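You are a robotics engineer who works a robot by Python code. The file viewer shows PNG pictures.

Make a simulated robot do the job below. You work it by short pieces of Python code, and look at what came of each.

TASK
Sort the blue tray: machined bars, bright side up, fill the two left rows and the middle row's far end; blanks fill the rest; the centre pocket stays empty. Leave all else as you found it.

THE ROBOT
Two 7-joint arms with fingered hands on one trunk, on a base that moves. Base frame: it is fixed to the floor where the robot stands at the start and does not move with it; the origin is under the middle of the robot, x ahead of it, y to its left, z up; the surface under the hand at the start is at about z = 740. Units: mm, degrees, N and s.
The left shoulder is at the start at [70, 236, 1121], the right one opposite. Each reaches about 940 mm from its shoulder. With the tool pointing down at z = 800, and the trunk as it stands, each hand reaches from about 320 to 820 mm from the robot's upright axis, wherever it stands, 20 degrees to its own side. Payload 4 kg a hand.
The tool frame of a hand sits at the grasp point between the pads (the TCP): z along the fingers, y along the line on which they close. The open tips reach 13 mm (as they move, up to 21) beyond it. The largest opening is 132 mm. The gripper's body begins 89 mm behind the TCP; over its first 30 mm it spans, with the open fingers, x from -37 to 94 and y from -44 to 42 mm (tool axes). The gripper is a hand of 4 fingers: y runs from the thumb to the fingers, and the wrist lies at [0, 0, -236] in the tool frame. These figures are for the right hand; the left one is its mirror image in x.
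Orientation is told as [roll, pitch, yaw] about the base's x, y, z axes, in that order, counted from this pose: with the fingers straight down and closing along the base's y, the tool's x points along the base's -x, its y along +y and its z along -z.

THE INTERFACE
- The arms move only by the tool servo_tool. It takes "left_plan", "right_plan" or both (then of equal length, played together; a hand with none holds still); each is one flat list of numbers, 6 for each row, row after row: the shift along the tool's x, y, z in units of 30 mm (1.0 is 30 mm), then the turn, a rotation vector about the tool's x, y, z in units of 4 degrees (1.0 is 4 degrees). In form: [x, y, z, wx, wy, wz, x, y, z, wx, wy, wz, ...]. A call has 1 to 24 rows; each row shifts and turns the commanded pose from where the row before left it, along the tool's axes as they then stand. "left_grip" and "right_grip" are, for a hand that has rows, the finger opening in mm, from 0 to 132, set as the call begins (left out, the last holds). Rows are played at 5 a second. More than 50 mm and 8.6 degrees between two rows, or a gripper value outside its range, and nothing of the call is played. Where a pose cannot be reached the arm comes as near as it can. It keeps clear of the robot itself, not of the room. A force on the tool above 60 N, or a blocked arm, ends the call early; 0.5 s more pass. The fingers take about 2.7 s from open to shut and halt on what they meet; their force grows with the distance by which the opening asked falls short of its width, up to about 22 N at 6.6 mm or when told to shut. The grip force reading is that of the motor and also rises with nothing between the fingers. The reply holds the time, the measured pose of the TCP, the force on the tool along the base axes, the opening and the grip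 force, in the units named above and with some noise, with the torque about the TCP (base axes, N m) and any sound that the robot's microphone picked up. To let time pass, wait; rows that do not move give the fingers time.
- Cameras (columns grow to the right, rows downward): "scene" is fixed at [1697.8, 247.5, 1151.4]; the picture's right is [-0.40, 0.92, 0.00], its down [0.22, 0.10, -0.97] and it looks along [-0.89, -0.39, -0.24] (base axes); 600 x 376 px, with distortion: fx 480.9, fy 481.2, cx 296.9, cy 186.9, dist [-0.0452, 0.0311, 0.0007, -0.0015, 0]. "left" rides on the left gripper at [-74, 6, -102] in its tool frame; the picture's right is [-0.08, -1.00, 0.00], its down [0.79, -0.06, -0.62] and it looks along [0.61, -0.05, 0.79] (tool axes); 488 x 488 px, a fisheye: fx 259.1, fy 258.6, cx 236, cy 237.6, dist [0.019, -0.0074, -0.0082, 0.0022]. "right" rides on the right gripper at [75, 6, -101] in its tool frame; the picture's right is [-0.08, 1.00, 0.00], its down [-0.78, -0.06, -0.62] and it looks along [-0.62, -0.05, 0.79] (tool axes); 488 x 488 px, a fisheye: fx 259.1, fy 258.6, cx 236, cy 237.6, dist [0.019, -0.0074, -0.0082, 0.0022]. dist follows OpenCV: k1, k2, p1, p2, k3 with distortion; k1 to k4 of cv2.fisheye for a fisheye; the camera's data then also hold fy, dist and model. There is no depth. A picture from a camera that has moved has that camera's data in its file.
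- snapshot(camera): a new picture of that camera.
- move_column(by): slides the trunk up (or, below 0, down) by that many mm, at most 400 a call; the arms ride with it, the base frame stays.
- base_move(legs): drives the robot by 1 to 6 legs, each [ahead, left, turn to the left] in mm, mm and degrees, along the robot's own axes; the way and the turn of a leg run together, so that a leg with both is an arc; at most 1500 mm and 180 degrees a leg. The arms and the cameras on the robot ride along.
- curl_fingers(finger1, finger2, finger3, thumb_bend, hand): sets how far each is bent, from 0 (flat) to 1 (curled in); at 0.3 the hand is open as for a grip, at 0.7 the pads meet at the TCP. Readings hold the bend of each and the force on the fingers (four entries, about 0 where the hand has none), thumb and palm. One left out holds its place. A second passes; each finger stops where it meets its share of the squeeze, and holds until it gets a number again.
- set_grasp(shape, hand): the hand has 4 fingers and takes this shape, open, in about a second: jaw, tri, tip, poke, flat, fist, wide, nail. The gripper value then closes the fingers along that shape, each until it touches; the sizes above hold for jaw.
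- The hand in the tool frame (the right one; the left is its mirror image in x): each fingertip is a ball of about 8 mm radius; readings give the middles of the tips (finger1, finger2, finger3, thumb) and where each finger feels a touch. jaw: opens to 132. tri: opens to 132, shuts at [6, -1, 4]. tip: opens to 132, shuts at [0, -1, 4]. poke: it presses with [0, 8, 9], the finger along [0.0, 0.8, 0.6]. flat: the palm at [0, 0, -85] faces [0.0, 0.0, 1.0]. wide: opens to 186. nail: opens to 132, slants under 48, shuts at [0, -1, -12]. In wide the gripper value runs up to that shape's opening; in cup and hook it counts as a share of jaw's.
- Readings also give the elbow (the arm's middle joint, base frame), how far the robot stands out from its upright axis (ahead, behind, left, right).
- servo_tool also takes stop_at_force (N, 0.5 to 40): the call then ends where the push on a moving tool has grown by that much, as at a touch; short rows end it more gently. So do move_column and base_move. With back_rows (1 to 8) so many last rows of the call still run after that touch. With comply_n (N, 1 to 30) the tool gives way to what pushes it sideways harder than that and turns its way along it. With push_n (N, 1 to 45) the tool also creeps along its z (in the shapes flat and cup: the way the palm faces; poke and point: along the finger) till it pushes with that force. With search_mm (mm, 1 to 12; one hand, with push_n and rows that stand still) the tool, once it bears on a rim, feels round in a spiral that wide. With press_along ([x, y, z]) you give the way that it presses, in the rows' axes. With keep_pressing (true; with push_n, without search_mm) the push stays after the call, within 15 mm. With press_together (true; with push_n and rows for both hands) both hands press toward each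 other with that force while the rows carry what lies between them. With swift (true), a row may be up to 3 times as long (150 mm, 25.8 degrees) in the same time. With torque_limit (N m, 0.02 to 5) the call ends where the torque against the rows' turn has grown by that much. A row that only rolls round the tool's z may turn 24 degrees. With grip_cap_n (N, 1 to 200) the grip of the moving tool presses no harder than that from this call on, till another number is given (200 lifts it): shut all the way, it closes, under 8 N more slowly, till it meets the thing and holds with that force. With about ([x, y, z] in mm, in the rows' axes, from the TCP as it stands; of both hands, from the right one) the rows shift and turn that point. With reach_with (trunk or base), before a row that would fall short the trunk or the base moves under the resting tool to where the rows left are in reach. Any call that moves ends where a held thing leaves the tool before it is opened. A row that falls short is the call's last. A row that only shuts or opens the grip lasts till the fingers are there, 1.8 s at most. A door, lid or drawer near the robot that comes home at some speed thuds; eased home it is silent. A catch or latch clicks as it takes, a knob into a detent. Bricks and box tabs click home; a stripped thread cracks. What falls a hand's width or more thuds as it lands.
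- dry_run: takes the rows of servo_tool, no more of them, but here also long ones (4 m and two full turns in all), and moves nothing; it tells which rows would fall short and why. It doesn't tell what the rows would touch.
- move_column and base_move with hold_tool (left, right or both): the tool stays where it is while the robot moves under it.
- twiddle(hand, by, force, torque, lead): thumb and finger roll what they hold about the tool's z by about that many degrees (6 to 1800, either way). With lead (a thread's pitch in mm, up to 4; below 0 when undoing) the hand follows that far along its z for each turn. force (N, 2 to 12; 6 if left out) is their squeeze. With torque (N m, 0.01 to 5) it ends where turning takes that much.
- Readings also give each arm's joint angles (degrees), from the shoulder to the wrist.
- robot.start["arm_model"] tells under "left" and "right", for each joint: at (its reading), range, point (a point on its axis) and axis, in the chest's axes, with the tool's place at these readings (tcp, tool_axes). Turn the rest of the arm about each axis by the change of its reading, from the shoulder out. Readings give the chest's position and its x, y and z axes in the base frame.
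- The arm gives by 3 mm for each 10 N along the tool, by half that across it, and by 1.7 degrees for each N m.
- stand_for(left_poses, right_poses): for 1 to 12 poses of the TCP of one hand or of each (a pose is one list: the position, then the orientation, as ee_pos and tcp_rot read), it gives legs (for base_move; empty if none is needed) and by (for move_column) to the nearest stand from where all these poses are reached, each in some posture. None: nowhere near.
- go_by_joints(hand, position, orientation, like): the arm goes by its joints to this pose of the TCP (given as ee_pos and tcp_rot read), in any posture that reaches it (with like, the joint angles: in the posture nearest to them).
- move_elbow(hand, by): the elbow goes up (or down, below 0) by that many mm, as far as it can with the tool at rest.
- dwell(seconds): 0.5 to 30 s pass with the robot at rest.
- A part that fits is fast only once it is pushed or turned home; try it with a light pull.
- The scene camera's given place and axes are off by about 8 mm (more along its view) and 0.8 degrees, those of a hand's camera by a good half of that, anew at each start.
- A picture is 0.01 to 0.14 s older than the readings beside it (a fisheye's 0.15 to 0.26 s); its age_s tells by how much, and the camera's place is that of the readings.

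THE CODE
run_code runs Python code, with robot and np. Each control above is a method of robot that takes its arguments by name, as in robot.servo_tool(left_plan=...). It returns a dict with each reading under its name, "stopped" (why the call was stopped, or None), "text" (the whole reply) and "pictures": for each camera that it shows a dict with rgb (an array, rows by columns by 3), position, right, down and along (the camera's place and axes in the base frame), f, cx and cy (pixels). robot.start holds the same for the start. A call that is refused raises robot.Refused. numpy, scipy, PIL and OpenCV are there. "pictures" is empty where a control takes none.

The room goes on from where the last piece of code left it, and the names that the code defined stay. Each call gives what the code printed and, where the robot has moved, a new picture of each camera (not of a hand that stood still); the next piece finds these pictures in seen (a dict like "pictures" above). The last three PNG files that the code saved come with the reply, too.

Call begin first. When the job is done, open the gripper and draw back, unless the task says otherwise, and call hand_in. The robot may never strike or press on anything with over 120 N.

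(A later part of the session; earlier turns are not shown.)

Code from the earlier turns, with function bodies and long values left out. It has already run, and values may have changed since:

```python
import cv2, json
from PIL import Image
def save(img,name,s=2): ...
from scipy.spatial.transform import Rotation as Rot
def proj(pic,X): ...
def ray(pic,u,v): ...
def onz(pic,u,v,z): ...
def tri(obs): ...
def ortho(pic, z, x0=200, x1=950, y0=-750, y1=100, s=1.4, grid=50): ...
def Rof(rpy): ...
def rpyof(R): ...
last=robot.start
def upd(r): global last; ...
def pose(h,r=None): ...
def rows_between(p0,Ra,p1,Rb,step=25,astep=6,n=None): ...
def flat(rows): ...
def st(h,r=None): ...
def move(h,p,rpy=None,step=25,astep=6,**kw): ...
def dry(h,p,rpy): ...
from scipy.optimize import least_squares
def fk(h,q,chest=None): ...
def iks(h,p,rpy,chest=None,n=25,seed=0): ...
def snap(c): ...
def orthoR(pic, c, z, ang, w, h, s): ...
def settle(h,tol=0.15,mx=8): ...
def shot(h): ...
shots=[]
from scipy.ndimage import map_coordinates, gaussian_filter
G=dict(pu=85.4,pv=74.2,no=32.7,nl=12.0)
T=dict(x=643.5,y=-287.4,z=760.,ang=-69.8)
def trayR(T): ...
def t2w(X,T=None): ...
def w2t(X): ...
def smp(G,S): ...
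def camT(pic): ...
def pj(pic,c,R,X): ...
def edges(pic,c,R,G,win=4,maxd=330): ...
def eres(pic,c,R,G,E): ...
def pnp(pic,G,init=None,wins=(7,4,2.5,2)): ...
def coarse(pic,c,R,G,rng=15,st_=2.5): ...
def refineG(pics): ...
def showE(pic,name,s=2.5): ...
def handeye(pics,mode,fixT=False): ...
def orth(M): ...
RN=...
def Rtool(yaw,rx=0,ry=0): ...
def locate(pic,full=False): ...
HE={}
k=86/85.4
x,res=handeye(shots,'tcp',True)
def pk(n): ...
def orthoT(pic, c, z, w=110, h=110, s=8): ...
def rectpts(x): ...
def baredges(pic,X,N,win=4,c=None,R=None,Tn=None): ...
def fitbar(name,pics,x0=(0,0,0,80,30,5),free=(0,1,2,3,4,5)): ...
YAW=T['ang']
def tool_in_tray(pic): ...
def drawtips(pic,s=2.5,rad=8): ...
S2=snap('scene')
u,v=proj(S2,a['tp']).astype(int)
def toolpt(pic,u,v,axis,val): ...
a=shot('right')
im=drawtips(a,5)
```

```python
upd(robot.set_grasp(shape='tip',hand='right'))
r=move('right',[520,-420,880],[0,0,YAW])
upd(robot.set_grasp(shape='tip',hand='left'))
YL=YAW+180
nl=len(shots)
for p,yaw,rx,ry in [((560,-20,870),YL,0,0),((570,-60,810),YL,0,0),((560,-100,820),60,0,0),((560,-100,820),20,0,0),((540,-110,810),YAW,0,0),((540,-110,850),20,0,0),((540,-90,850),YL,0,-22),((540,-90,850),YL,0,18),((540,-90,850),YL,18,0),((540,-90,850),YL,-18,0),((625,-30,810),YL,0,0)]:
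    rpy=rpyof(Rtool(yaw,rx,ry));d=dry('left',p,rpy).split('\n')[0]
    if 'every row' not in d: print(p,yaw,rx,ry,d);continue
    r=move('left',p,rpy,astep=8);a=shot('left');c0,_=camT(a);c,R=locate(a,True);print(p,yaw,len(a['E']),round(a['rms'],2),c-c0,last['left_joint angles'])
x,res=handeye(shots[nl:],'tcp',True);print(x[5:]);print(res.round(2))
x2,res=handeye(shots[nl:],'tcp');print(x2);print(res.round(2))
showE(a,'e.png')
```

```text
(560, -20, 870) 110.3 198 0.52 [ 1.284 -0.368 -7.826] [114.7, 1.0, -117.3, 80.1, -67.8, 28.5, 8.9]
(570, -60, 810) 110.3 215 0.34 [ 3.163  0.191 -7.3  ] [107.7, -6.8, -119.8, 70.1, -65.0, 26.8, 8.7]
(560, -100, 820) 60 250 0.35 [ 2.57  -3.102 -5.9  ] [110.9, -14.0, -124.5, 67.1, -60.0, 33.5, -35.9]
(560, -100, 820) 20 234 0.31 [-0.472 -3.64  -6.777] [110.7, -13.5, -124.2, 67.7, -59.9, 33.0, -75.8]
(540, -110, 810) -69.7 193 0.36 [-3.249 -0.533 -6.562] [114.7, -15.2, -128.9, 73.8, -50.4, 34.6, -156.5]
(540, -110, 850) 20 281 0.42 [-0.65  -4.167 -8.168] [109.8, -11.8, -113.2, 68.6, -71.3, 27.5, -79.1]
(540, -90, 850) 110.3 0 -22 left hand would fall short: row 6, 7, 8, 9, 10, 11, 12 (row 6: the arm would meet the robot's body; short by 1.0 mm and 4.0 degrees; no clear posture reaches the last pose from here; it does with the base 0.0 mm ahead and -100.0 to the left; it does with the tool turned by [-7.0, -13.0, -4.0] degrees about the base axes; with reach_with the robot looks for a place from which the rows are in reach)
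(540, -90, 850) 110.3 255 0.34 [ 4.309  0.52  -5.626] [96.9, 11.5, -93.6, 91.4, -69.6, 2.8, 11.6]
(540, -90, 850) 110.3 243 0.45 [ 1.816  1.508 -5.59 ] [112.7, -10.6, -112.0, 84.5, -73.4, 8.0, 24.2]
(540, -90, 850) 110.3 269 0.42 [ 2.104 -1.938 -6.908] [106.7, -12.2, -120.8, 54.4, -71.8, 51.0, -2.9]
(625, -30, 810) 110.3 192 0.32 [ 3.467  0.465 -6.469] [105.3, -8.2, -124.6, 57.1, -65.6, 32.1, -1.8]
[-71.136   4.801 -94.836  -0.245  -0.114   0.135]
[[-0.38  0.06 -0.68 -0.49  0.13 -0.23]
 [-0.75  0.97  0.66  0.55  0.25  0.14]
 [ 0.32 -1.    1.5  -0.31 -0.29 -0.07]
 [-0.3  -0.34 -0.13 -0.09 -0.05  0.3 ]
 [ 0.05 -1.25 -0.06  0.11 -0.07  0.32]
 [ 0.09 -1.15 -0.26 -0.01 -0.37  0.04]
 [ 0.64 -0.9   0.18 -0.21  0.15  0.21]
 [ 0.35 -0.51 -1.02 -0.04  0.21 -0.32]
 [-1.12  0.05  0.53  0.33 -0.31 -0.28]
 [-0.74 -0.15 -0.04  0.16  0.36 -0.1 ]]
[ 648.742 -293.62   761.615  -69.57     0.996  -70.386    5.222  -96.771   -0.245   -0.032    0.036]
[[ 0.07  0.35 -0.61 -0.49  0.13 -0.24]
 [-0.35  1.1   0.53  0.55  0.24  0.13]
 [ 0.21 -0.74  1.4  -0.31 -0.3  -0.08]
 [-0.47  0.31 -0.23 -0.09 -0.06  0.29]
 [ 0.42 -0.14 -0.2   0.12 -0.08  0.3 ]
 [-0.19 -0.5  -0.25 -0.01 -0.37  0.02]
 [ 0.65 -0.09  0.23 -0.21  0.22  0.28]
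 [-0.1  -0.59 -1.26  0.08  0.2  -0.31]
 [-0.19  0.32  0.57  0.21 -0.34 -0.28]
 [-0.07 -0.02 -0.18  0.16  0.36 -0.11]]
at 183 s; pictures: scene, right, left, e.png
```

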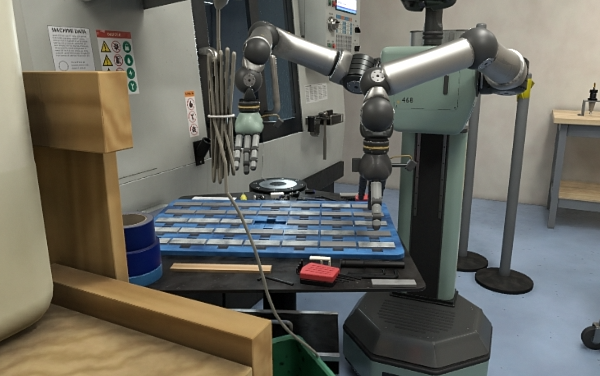

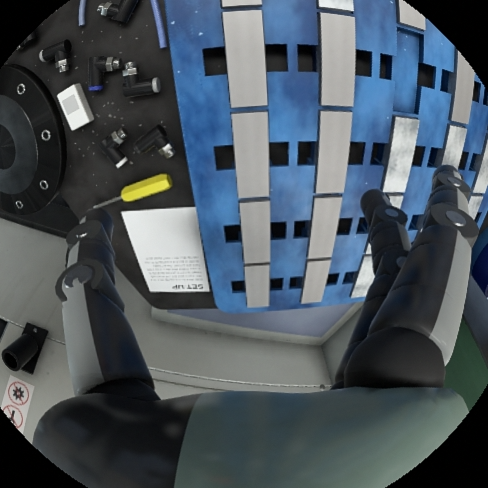

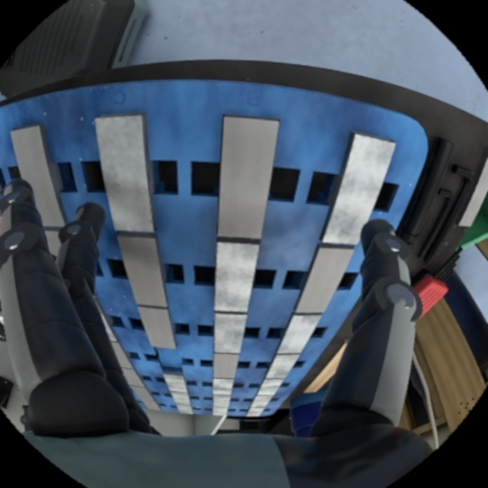

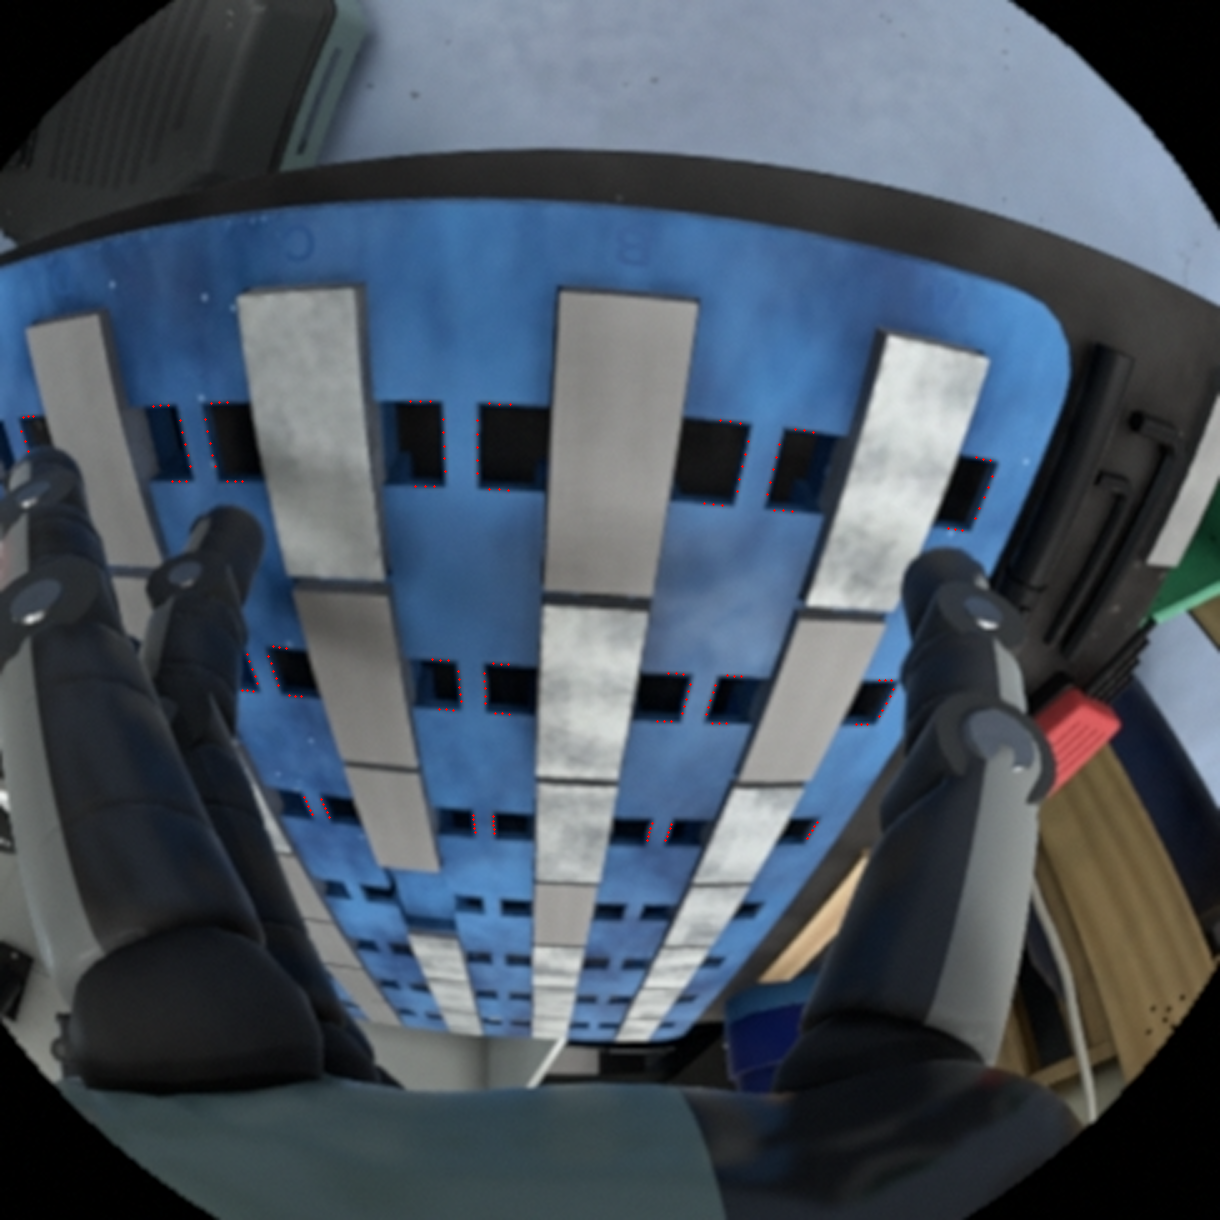

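```python
def pnp(pic,G,init=None,wins=(7,4,2.5,2)):
    c,R=init if init is not None else camT(pic)
    for w in wins:
        E=edges(pic,c,R,G,w)
        f=lambda x:eres(pic,c+x[:3],R@Rot.from_rotvec(x[3:6]/100).as_matrix(),G,E)+x[6]
        s=least_squares(f,np.zeros(7),loss='soft_l1',f_scale=0.3)
        c=c+s.x[:3];R=R@Rot.from_rotvec(s.x[3:6]/100).as_matrix()
    pic['c'],pic['R'],pic['E']=c,R,E;pic['rms']=1.48*np.median(np.abs(s.fun));pic['bias']=s.x[6]
    return c,R
for p in shots[nl:]:pnp(p,G,(p['c'],p['R']),wins=(2.5,2.5))
print([(round(p['rms'],2),round(p['bias'],2)) for p in shots[nl:]])
x,res=handeye(shots[nl:],'tcp',True);print(x[5:],res.std(0))
HE['left']=(x[5:8].copy(),RN['left']@Rot.from_rotvec(np.radians(x[8:11])).as_matrix())
RT={'right':np.diag([-1.,1,-1]),'left':np.diag([1.,-1,-1])}   # wanted tool axes in the tray frame
def look(h):
    a=shot(h);locate(a);a['tt'],a['tRt']=tool_in_tray(a);return a
def rel(h,d,dR=None,step=10,n=None,pad=0,Rt=None,**kw):
    # shift d (tray frame) and turn dR (tool frame) from the commanded pose
    Ra=trayR(T).T@pose(h)[1] if Rt is None else Rt
    rows=rows_between(np.zeros(3),Ra,np.array(d,float),Ra if dR is None else Ra@dR,step,4,n)+[[0]*6]*pad
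    return upd(robot.servo_tool(**{h+'_plan':flat(rows)},**kw))
def servo(h,p,Rt=None,tol=0.35,atol=0.3,mx=4,v=True):
    Rt=RT[h] if Rt is None else Rt
    for i in range(mx+1):
        a=look(h);d=np.array(p)-a['tt'];dR=a['tRt'].T@Rt;an=np.degrees(Rot.from_matrix(dR).as_rotvec())
        if v:print(' err',d.round(2),an.round(2),len(a['E']),round(a['rms'],2))
        if (np.abs(d[:2]).max()<tol and abs(d[2])<2*tol and np.abs(an).max()<atol) or i==mx:break
        rel(h,d,dR,Rt=a['tRt'])
    return a
def goto(h,p,step=25): 
    return move(h,t2w(p),rpyof(trayR(T)@RT[h]),step=step)
def crop(a,s=5):
    return drawtips(a,s)[int(130*s):int(310*s),int(140*s):int(340*s)]
goto('left',pk('C1')+[0,0,45])
upd(robot.servo_tool(left_plan=[0]*6*14,left_grip=34))
goto('left',pk('C1')+[0,0,24],10)
a=servo('left',pk('C1')+[0,0,24]);st('left');print(a['tips'])
Image.fromarray(crop(a)).save('l.png')
```

```text
[(np.float64(0.18), np.float64(-0.36)), (np.float64(0.17), np.float64(-0.25)), (np.float64(0.17), np.float64(-0.24)), (np.float64(0.18), np.float64(-0.2)), (np.float64(0.16), np.float64(-0.25)), (np.float64(0.19), np.float64(-0.28)), (np.float64(0.15), np.float64(-0.25)), (np.float64(0.17), np.float64(-0.32)), (np.float64(0.16), np.float64(-0.31)), (np.float64(0.17), np.float64(-0.23))]
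[-70.998   4.818 -94.791  -0.221  -0.108   0.141] [0.576 0.703 0.667 0.258 0.243 0.216]
 err [-0.32 -0.52  0.52] [0.01 0.44 0.11] 160 0.2
 err [-0.72 -0.12  0.43] [0.01 0.03 0.13] 160 0.17
 err [-0.09  0.25  0.29] [0.03 0.02 0.09] 159 0.18
left t 194.5 pos [559.7, -52.1, 783.4] rot [0.2, 0.0, 110.4] F [0.3, -0.2, -0.7] M [0.0, 0.01, 0.01] w 33.3 gf 0.1 ff [0.1, 0.0, 0.1, 0.0, 0.0, 0.0]
[[-23.7 103.  -11.8]
 [ -0.1  23.8   4.9]
 [ 22.7 103.  -12. ]
 [ -0.1 -27.3   3.6]]
at 194 s; pictures: scene, left, l.png
```

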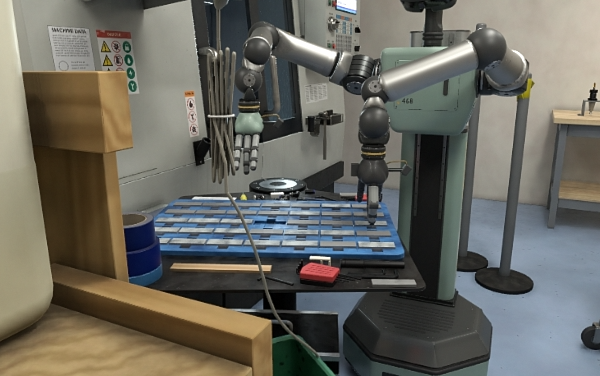

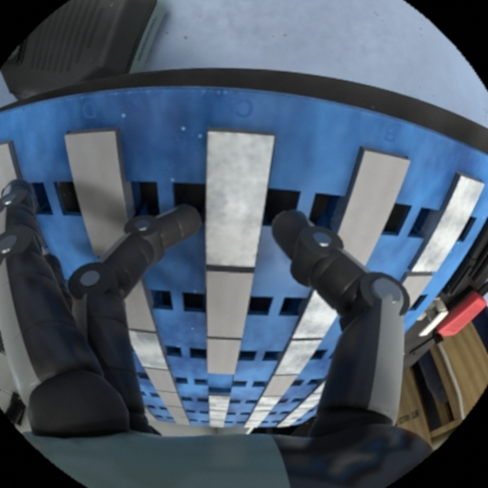

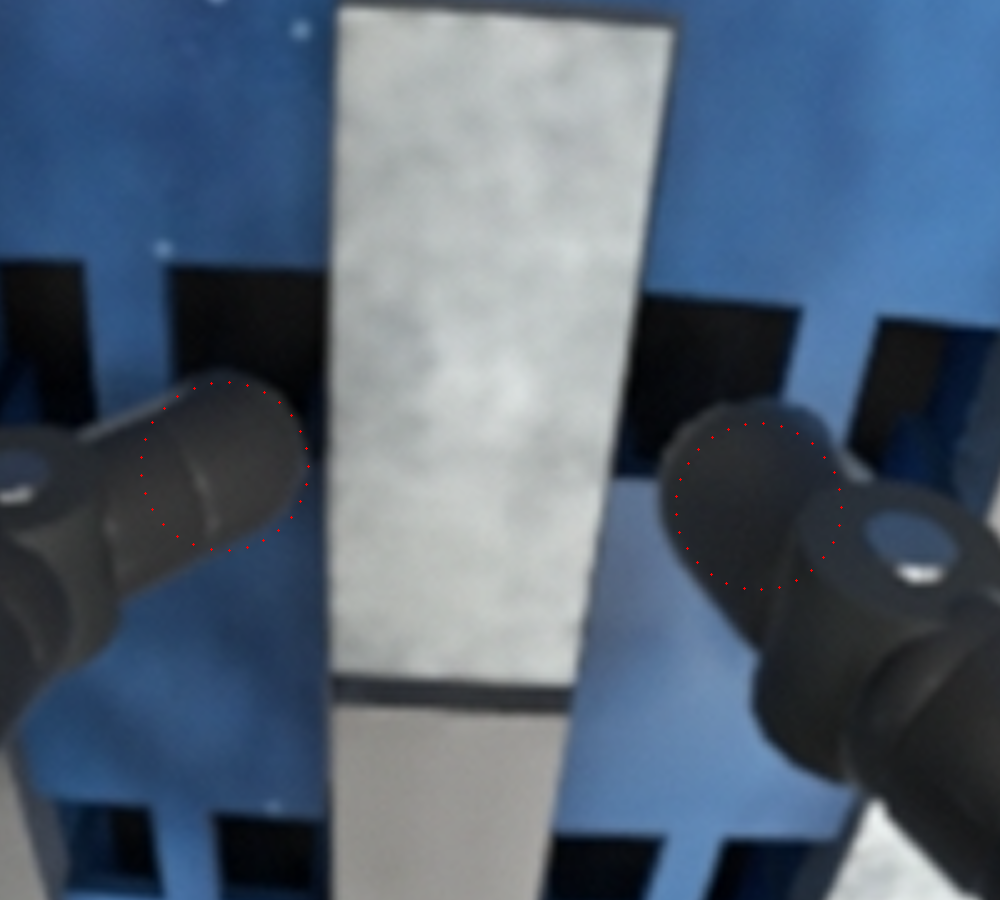

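```python
upd(robot.servo_tool(left_plan=[0]*6*8,left_grip=32))
a=servo('left',pk('C1')+[-0.3,-1.2,19]);print(a['tips'],last['left_gripper_width'])
r=rel('left',[0,0,-12],step=1.5,stop_at_force=3);st('left')
a=look('left');print(a['tt']-pk('C1'),a['tips']);st('left');print(last['left_mean force'] if 'left_mean force' in last else '')
Image.fromarray(crop(a)).save('l.png')
```

```text
err [-0.35 -0.92 -4.71] [0.04 0.02 0.09] 159 0.17
 err [ 0.29 -0.46 -0.82] [0.02 0.02 0.11] 155 0.2
 err [-0.14  0.07  0.53] [ 0.08  0.09 -0.41] 147 0.17
 err [ 0.04 -0.33  0.18] [ 0.08 -0.35  0.09] 153 0.16
 err [-0.07  0.08  0.11] [-0.15  0.12  0.08] 153 0.21
[[-23.7 103.  -11.8]
 [ -0.1  23.8   4.9]
 [ 22.7 103.  -12. ]
 [  0.  -26.3   4.4]] 31.7
left t 207.8 pos [558.6, -52.5, 766.6] rot [-0.1, -0.1, 110.4] F [0.8, 1.1, -0.1] M [-0.01, -0.01, -0.01] w 31.7 gf 0.1 ff [0.1, 0.6, 0.0, 0.0, 0.1, 0.1]
[-0.625 -1.287  7.702] [[-23.7 103.  -11.8]
 [ -0.3  24.6   4.9]
 [ 22.7 103.  -12. ]
 [ -0.3 -25.3   4.5]]
left t 209.8 pos [558.7, -52.7, 766.9] rot [-0.1, -0.1, 110.4] F [1.6, 0.9, 1.0] M [0.02, 0.02, 0.02] w 31.7 gf 0.0 ff [0.0, 1.8, 0.1, 0.1, 0.1, 0.0]
[1.27, 0.27, 0.91]
at 210 s; pictures: scene, left, l.png
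```

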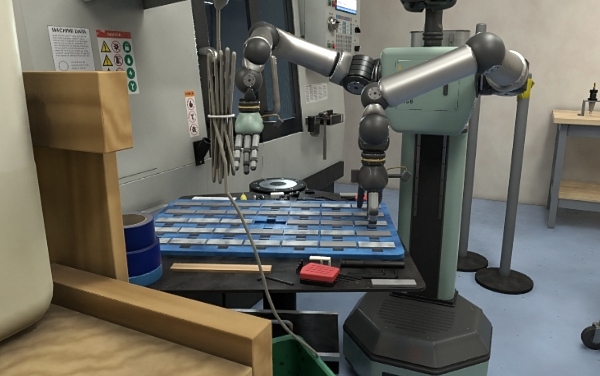

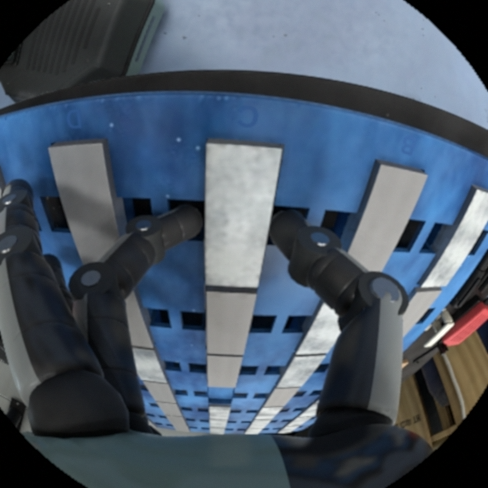

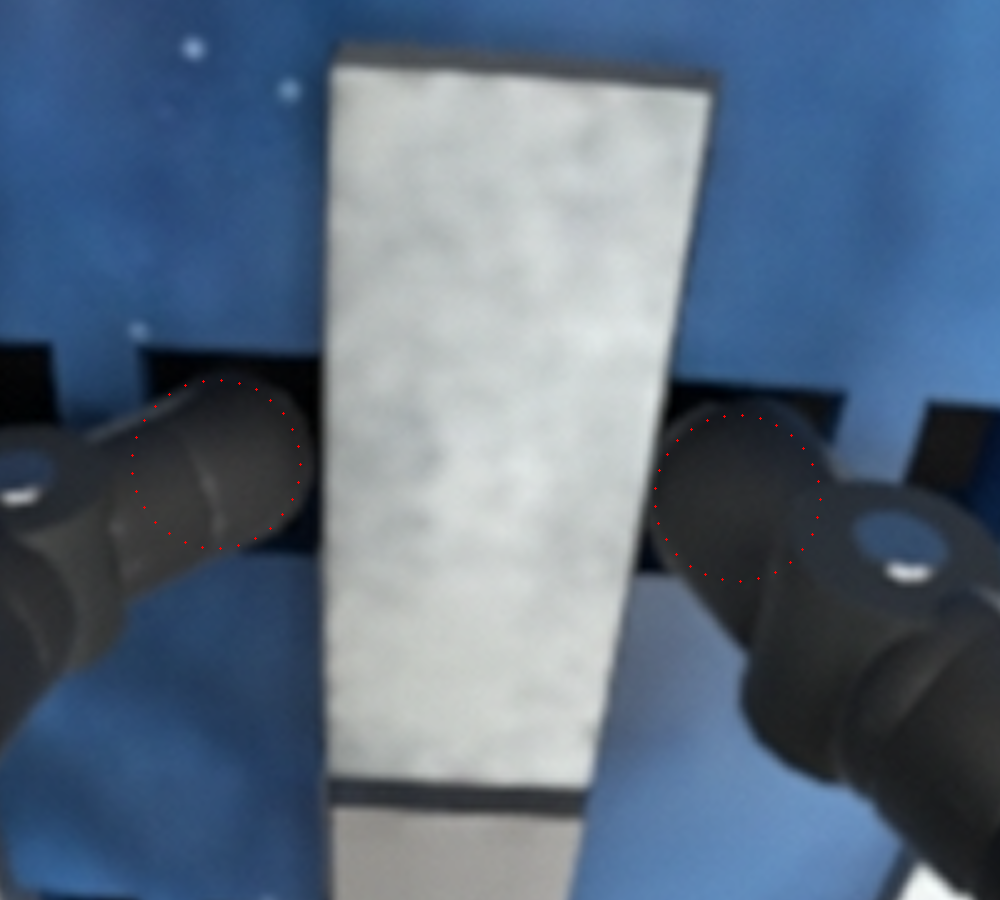

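```python
r=rel('left',[0.2,0.6,-2.5],step=0.7,stop_at_force=4);st('left')
a=look('left');print(a['tt']-pk('C1'),a['tips']);st('left')
r=upd(robot.servo_tool(left_plan=[0]*6*8,left_grip=0,grip_cap_n=14));st('left')
a=look('left');print(a['tt']-pk('C1'),a['tips']);st('left');print(last['text'])
Image.fromarray(crop(a)).save('l.png')
```

```text
left t 211.0 pos [558.7, -50.6, 766.5] rot [-0.1, -0.1, 110.3] F [0.9, 1.1, 3.9] M [0.0, 0.08, 0.02] w 31.3 gf 0.1 ff [0.0, 3.8, 0.0, 0.0, 0.9, 0.0]
[-0.031 -0.693  6.778] [[-23.7 103.  -11.8]
 [ -0.4  23.7   4.9]
 [ 22.7 103.  -12. ]
 [  1.  -25.5   3.2]]
left t 212.1 pos [558.7, -50.8, 766.3] rot [-0.1, -0.1, 110.3] F [0.2, 0.5, 3.8] M [-0.03, 0.14, -0.04] w 32.1 gf 0.0 ff [0.0, 4.6, 0.1, 0.0, 1.9, 0.1]
left t 213.8 pos [557.5, -53.2, 764.5] rot [0.0, 0.0, 110.4] F [-2.3, -0.3, 0.5] M [-0.03, 0.18, -0.01] w 26.0 gf 14.2 ff [3.0, 11.2, 3.1, 0.1, 14.6, 0.1]
[ 0.346 -2.308  5.089] [[-22.8  91.4  -4.3]
 [  0.1  18.5   5. ]
 [ 23.2  90.7  -3.7]
 [  0.4 -23.    2.7]]
left t 214.9 pos [557.6, -53.2, 764.5] rot [0.2, -0.1, 110.4] F [-2.6, -1.0, 1.3] M [-0.04, 0.19, 0.0] w 25.9 gf 13.8 ff [3.0, 11.3, 2.9, 0.1, 14.2, 0.0]
clock: 214.9
left_ee_pos: [557.6, -53.2, 764.5]
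left_tcp_rot: [0.2, -0.1, 110.4]
left_contact_force: [-2.6, -1.0, 1.3]
left_mean force: [-3.18, -0.84, 0.52]
left_moment: [-0.04, 0.19, 0.0]
left_gripper_width: 25.9
left_gripper_force: 13.8
left_shape: tip
left_bend: [0.13, 0.63, 0.13, 0.62]
left_finger forces: [3.0, 11.3, 2.9, 0.1, 14.2, 0.0]
left_fingertips: [[-22.8, 91.4, -4.3], [0.1, 18.5, 5.0], [23.2, 90.7, -3.7], [0.4, -23.0, 2.7]]
left_touch: [[-22.9, 86.3, -0.5], [0.4, 13.4, 5.1], [23.0, 86.7, -0.1], [-0.1, -16.6, 3.0]]
left_joint angles: [102.9, -5.1, -119.8, 72.8, -63.6, 21.2, 9.9]
left_elbow: [409.7, 177.0, 1183.3]
right_ee_pos: [520.1, -419.1, 879.0]
right_tcp_rot: [-0.2, 0.1, -69.5]
right_contact_force: [0.6, -1.1, -0.3]
right_mean force: [-0.18, 0.27, 0.01]
right_moment: [0.02, 0.02, -0.03]
right_gripper_width: 131.9
right_gripper_force: 0.1
right_shape: tip
right_bend: [0.01, 0.3, 0.01, 0.29]
right_finger forces: [0.1, 0.0, 0.0, 0.1, 0.1, 0.1]
right_fingertips: [[23.2, 103.1, -11.7], [-0.2, 73.8, 5.1], [-23.7, 102.2, -11.8], [0.0, -75.8, 4.0]]
right_joint angles: [130.9, 55.4, -136.4, 97.2, -76.3, 20.2, 104.6]
right_elbow: [246.0, -511.2, 1241.9]
trunk travel left (down, up): [-600.0, 340.0]
robot x, y, heading: [3.1, 0.3, -0.0]
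stands out: [637.0, 288.0, 297.0, 594.0]
chest position: [3.9, -1.5, 1119.9]
chest axes: [[1.0, 0.0, -0.0035], [0.0, 1.0, 0.002], [0.0035, -0.002, 1.0]]
at 215 s; pictures: scene, left, l.png
```

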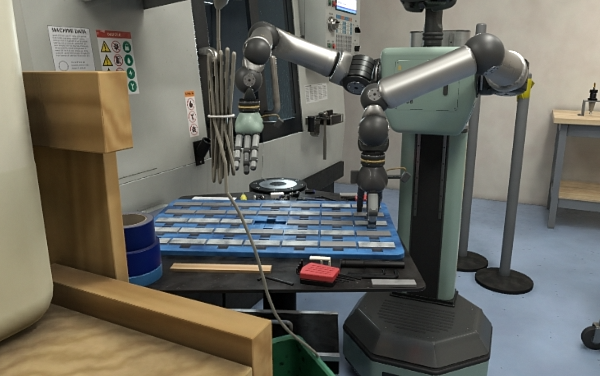

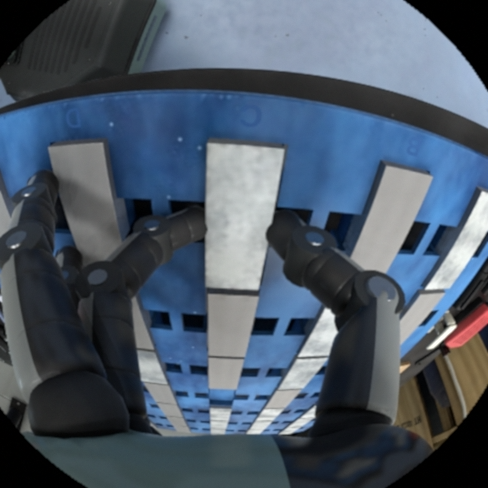

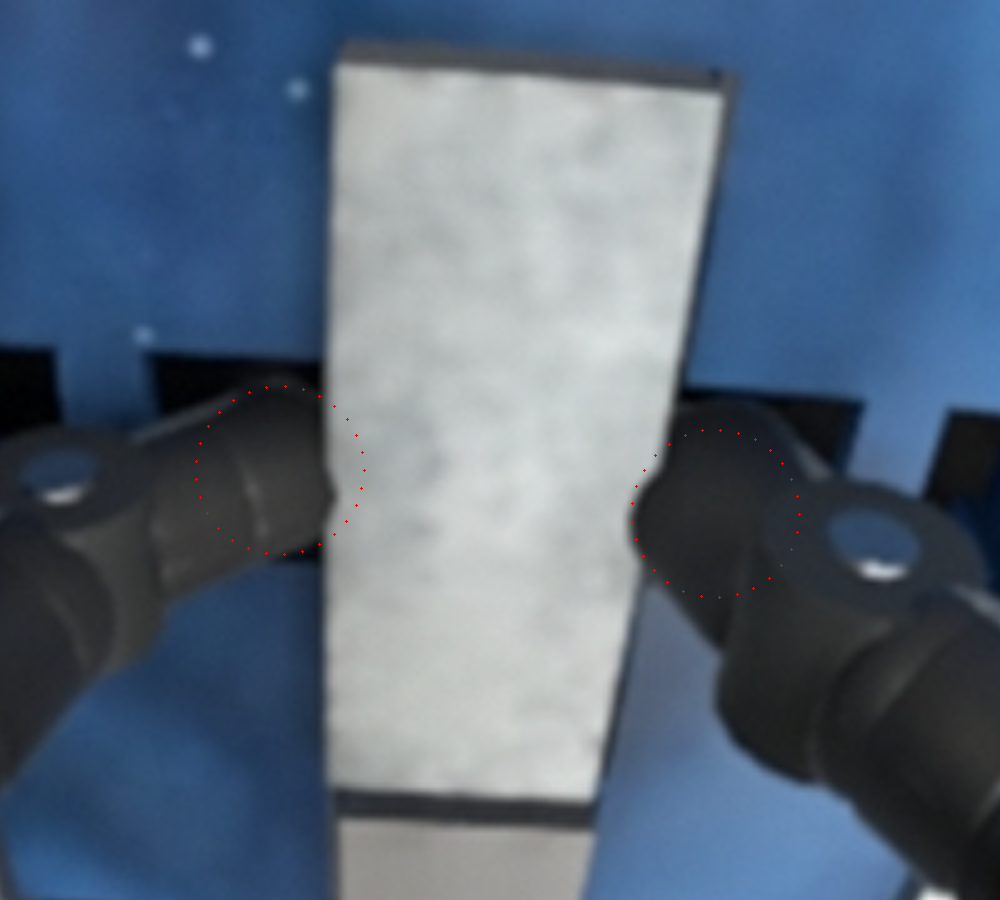

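```python
r=rel('left',[0,0.8,6],step=1.5);st('left');print(last['left_fingertips'])
a=look('left');im1=crop(a,4)
r=rel('left',[0,0,16],step=2.5);st('left')
a=look('left');print(a['tt']-pk('C1'),a['tips']);upd(robot.dwell(seconds=2));st('left');print(last['left_mean force'],last.get('left_touch'))
Image.fromarray(np.hstack([im1,crop(a,4)])).save('l.png')
```

```text
left t 216.3 pos [559.0, -50.9, 770.6] rot [0.2, -0.1, 110.4] F [-1.9, -1.8, 1.7] M [-0.1, 0.27, 0.01] w 26.0 gf 14.3 ff [1.7, 12.4, 1.7, 0.0, 12.4, 0.1]
[[-23.2, 83.3, 0.3], [0.1, 18.5, 5.0], [23.3, 82.3, 1.7], [0.2, -22.1, 3.1]]
left t 219.4 pos [558.8, -52.4, 786.1] rot [-0.2, -0.1, 110.4] F [-0.3, 0.6, -0.4] M [0.0, -0.04, -0.03] w 26.0 gf 13.8 ff [0.0, 12.5, 0.0, 0.1, 12.4, 0.1]
[ 0.419 -0.369 26.723] [[-22.1  78.2   4.3]
 [  0.1  18.5   5. ]
 [ 23.2  79.    4. ]
 [  0.2 -22.1   3.1]]
left t 222.4 pos [558.9, -52.3, 785.9] rot [-0.2, -0.1, 110.4] F [0.0, -0.1, -0.7] M [0.0, -0.04, 0.0] w 26.0 gf 14.1 ff [0.0, 12.4, 0.1, 0.0, 12.5, 0.1]
[-0.06, -0.02, -0.61] [None, [-0.2, 14.2, 4.7], None, [0.1, -15.8, 2.3]]
at 222 s; pictures: scene, left, l.png
```

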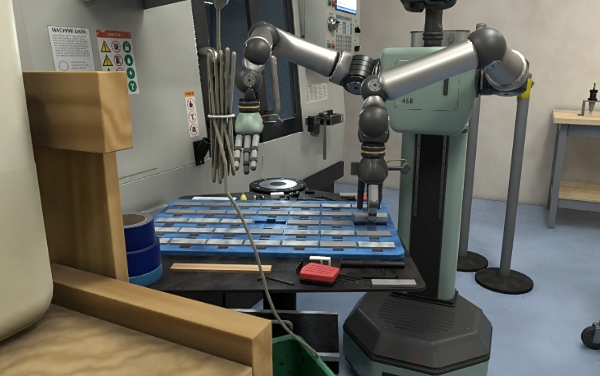

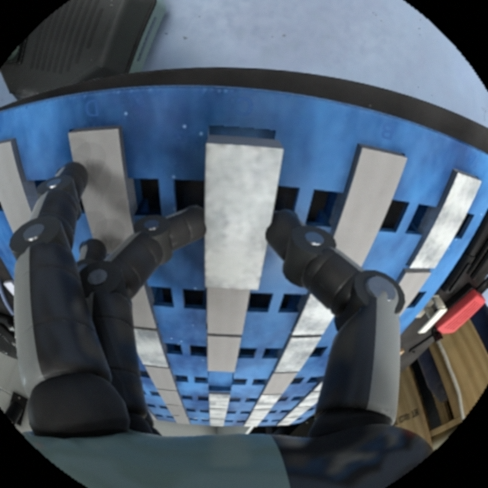

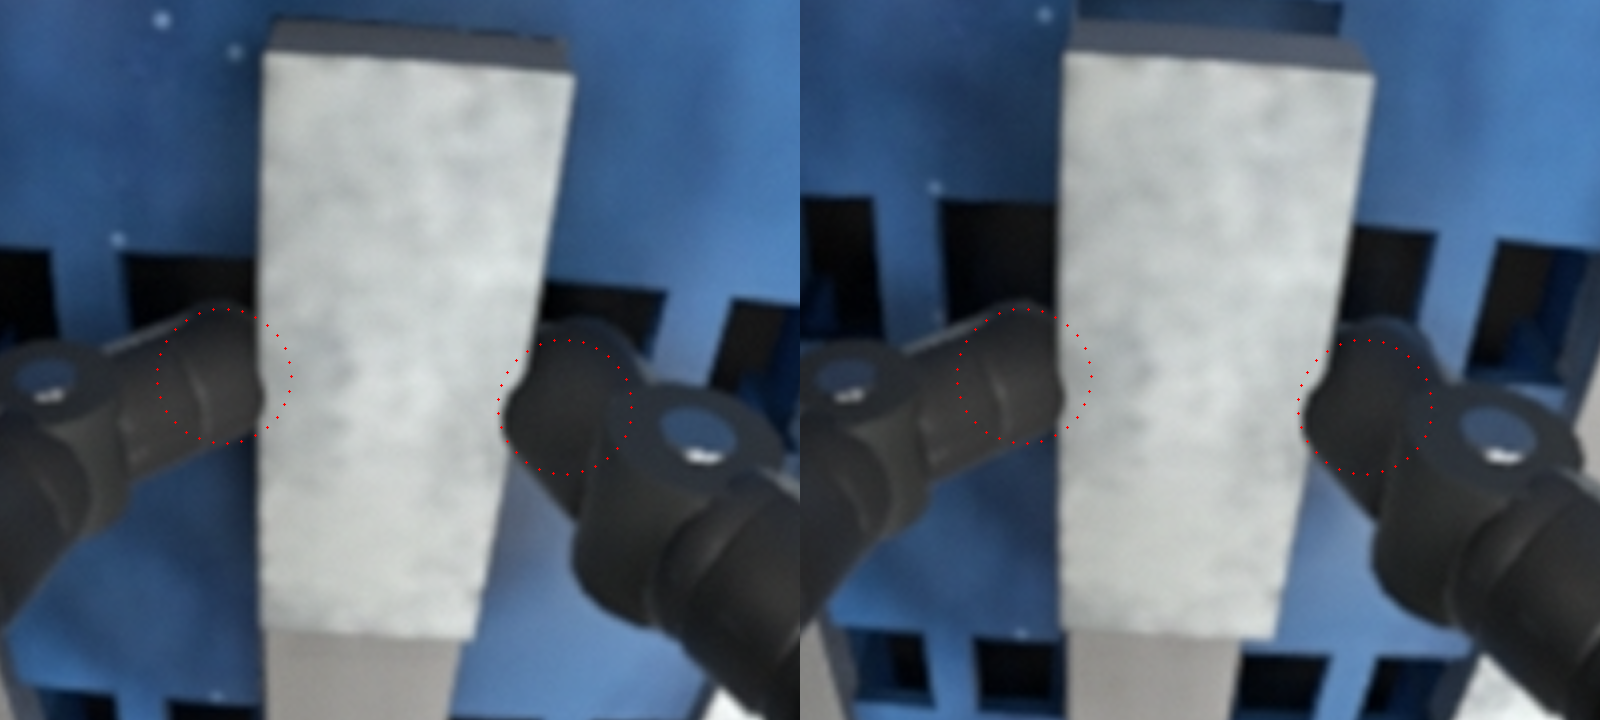

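```python
def ft(h): print(last[h+'_gripper_width'],last[h+'_gripper_force'],last[h+'_finger forces'],last[h+'_fingertips'],last[h+'_bend'])
upd(robot.servo_tool(left_plan=[0]*6*8,grip_cap_n=9));ft('left')
upd(robot.dwell(seconds=1));ft('left')
upd(robot.servo_tool(left_plan=[0]*6*8,grip_cap_n=7));ft('left')
a=look('left');ft('left');Image.fromarray(crop(a,4)).save('l.png')
```

```text
25.0 9.3 [0.0, 8.6, 0.0, 0.0, 8.6, 0.0] [[-22.5, 77.2, 4.0], [-0.1, 20.4, 5.1], [23.1, 77.4, 4.2], [0.2, -22.1, 3.1]] [0.27, 0.62, 0.27, 0.62]
25.0 8.8 [0.1, 8.6, 0.0, 0.0, 8.6, 0.0] [[-22.5, 77.2, 4.0], [-0.1, 20.4, 5.1], [23.1, 77.4, 4.2], [0.2, -22.1, 3.1]] [0.27, 0.62, 0.27, 0.62]
25.9 6.4 [0.0, 6.4, 0.1, 0.0, 6.3, 0.1] [[-22.5, 77.2, 4.0], [-0.1, 20.4, 5.1], [23.1, 77.4, 4.2], [-0.2, -23.2, 3.2]] [0.27, 0.63, 0.27, 0.62]
25.9 7.4 [0.1, 6.4, 0.0, 0.0, 6.4, 0.0] [[-22.5, 77.2, 4.0], [-0.1, 20.4, 5.1], [23.1, 77.4, 4.2], [-0.2, -23.2, 3.2]] [0.27, 0.63, 0.27, 0.62]
at 228 s; pictures: scene, l.png
```

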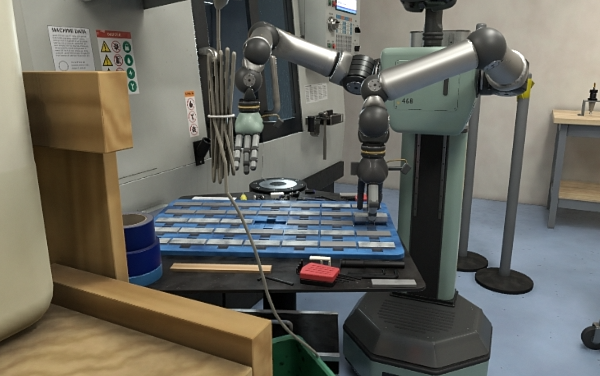

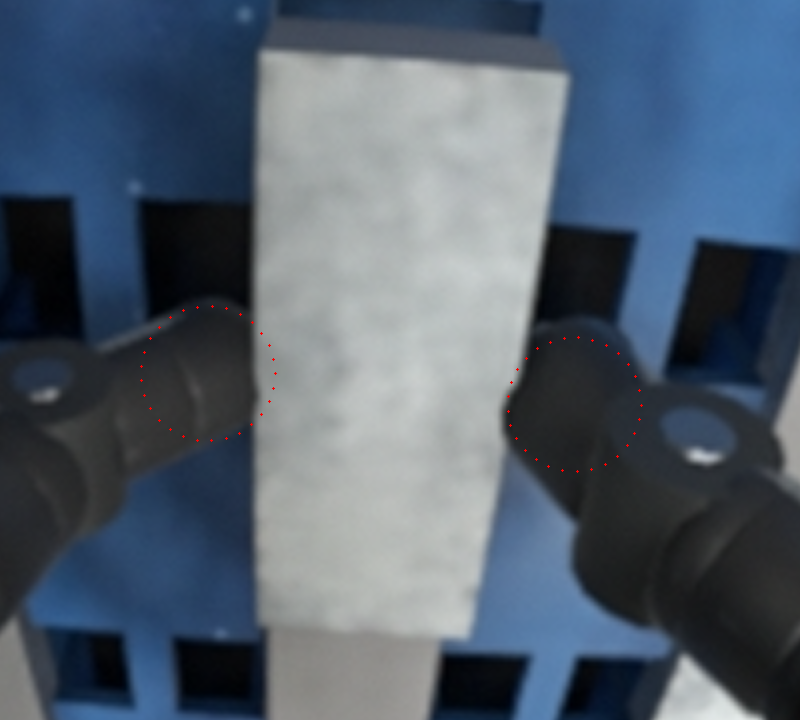

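```python
upd(robot.servo_tool(left_plan=[0]*6*10,left_grip=22,grip_cap_n=12));ft('left')
a=look('left');ft('left');Image.fromarray(crop(a,4)).save('l.png')
```

```text
24.4 8.5 [0.1, 8.7, 0.0, 0.0, 8.8, 0.1] [[-22.5, 77.2, 4.0], [-0.1, 20.4, 5.1], [23.1, 77.4, 4.2], [0.2, -21.8, 3.3]] [0.27, 0.63, 0.27, 0.62]
24.4 8.7 [0.0, 8.7, 0.1, 0.0, 8.7, 0.0] [[-22.5, 77.2, 4.0], [-0.1, 20.4, 5.1], [23.1, 77.4, 4.2], [0.2, -21.8, 3.3]] [0.27, 0.63, 0.27, 0.62]
at 231 s; pictures: scene, l.png
```

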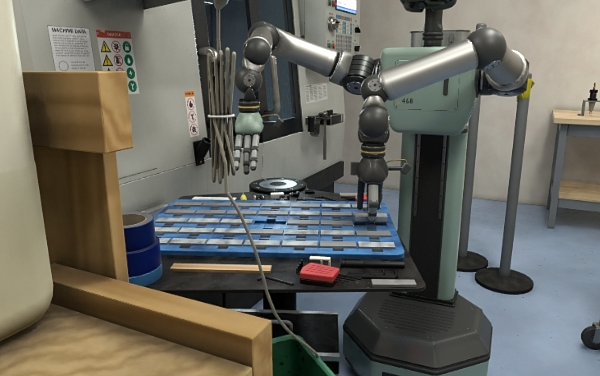

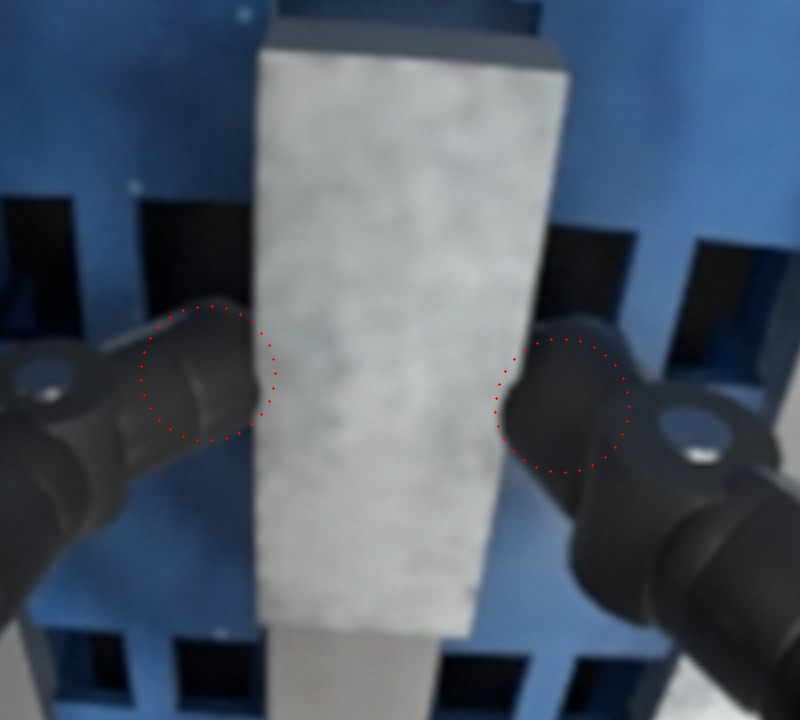

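```python
BL,BW,BH,BT=80.9,29.9,12.0,4.5
def barmodel(x):
    # x: centre of top face (3) and rotvec deg (3), in the tray frame
    o=[];n=[]
    for s in(-1,1):
        for t in np.r_[np.linspace(-.46,-.2,8),np.linspace(.2,.46,8)]:o.append((t*BL,s*BW/2,0));n.append((0,s,0))
        for t in np.linspace(-.38,.38,10):o.append((s*BL/2,t*BW,0));n.append((s,0,0))
    o=np.array(o);n=np.array(n,float);t=np.stack([-n[:,1],n[:,0],n[:,2]],1)
    M=Rot.from_rotvec(np.radians(x[3:6])).as_matrix()
    return o@M.T+x[:3],n@M.T,t@M.T
def heldbar(a,x0=None,wins=(6,3,2)):
    x=np.r_[a['tt']+[0,0,-0.7],0,0,0] if x0 is None else np.array(x0,float);xi=x.copy()
    bias=0.25 if a['h']=='left' else 0.0
    for w in wins:
        X,N,Tn=barmodel(x);E=baredges(a,X,N,w,Tn=Tn);ii=E[:,0].astype(int)
        def f(y):
            r=((pj(a,a['c'],a['R'],barmodel(y)[0][ii])-E[:,1:3])*E[:,3:5]).sum(1)+bias
            return np.r_[r,(y-xi)*[.02,.02,.1,.1,.03,.02]]
        s=least_squares(f,x,loss='soft_l1',f_scale=0.3);x=s.x
    a['bar']=x;a['bE']=E;a['brms']=1.48*np.median(np.abs(s.fun[:-6]))
    M=Rot.from_rotvec(np.radians(x[3:6])).as_matrix()
    a['inhand']=(a['tRt'].T@(x[:3]-a['tt']),a['tRt'].T@M)
    return x
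def drawbar(a,s=4,tgt=None):
    im=cv2.resize(a['rgb'],None,fx=s,fy=s,interpolation=cv2.INTER_CUBIC)
    P_=lambda u,v:(int(round((u+.5)*s-.5)),int(round((v+.5)*s-.5)))
    for u,v in pj(a,a['c'],a['R'],barmodel(a['bar'])[0]):cv2.circle(im,P_(u,v),1,(255,0,0),-1)
    if tgt:
        for u,v in pj(a,a['c'],a['R'],rectpts([*pk(tgt)[:2],0,83,32,0])[0]):cv2.circle(im,P_(u,v),1,(0,255,0),-1)
    return im[int(100*s):int(320*s),int(140*s):int(340*s)]
x=heldbar(a);print(x-np.r_[pk('C1'),0,0,0],len(a['bE']),a['brms'],a['inhand'][0])
r=rel('left',[-(x[0]-pk('C1')[0]),-x[1],19-x[2]],step=3)
a=look('left');x=heldbar(a);print(x-np.r_[pk('C1'),0,0,0],len(a['bE']),a['brms'],a['inhand'][0]);ft('left')
im1=drawbar(a,4,'C1')
upd(robot.curl_fingers(finger1=0,finger3=0,hand='left'));ft('left')
a=look('left');x=heldbar(a);print(x-np.r_[pk('C1'),0,0,0],len(a['bE']),a['brms'],a['inhand'][0]);ft('left')
Image.fromarray(np.hstack([im1,drawbar(a,4,'C1')])).save('l.png')
```

```text
[ 0.21   0.158 24.912  0.984 -0.218  0.197] 43 0.10098196323181241 [-0.209 -0.505  1.797]
[-0.455 -0.141 19.076  0.795  0.198  0.205] 42 0.07278738794780465 [-0.291 -0.515  1.844]
24.4 8.2 [0.0, 8.8, 0.0, 0.0, 8.7, 0.0] [[-22.5, 77.2, 4.0], [-0.1, 20.4, 5.1], [23.1, 77.4, 4.2], [0.2, -21.8, 3.3]] [0.27, 0.63, 0.27, 0.62]
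105.4 9.0 [0.0, 8.2, 0.0, 0.1, 8.3, 0.1] [[-23.9, 95.1, -5.3], [-0.1, 20.4, 5.1], [22.9, 94.9, -6.0], [0.2, -21.8, 3.3]] [0.09, 0.63, 0.1, 0.62]
[-0.527 -0.139 19.174  0.74   0.097  0.185] 42 0.07619079683547164 [-0.286 -0.524  1.804]
108.0 8.0 [0.0, 8.3, 0.1, 0.1, 8.4, 0.1] [[-23.1, 98.4, -8.3], [-0.1, 20.4, 5.1], [23.0, 96.8, -7.9], [0.2, -21.8, 3.3]] [0.06, 0.63, 0.07, 0.62]
at 235 s; pictures: scene, left, l.png
```

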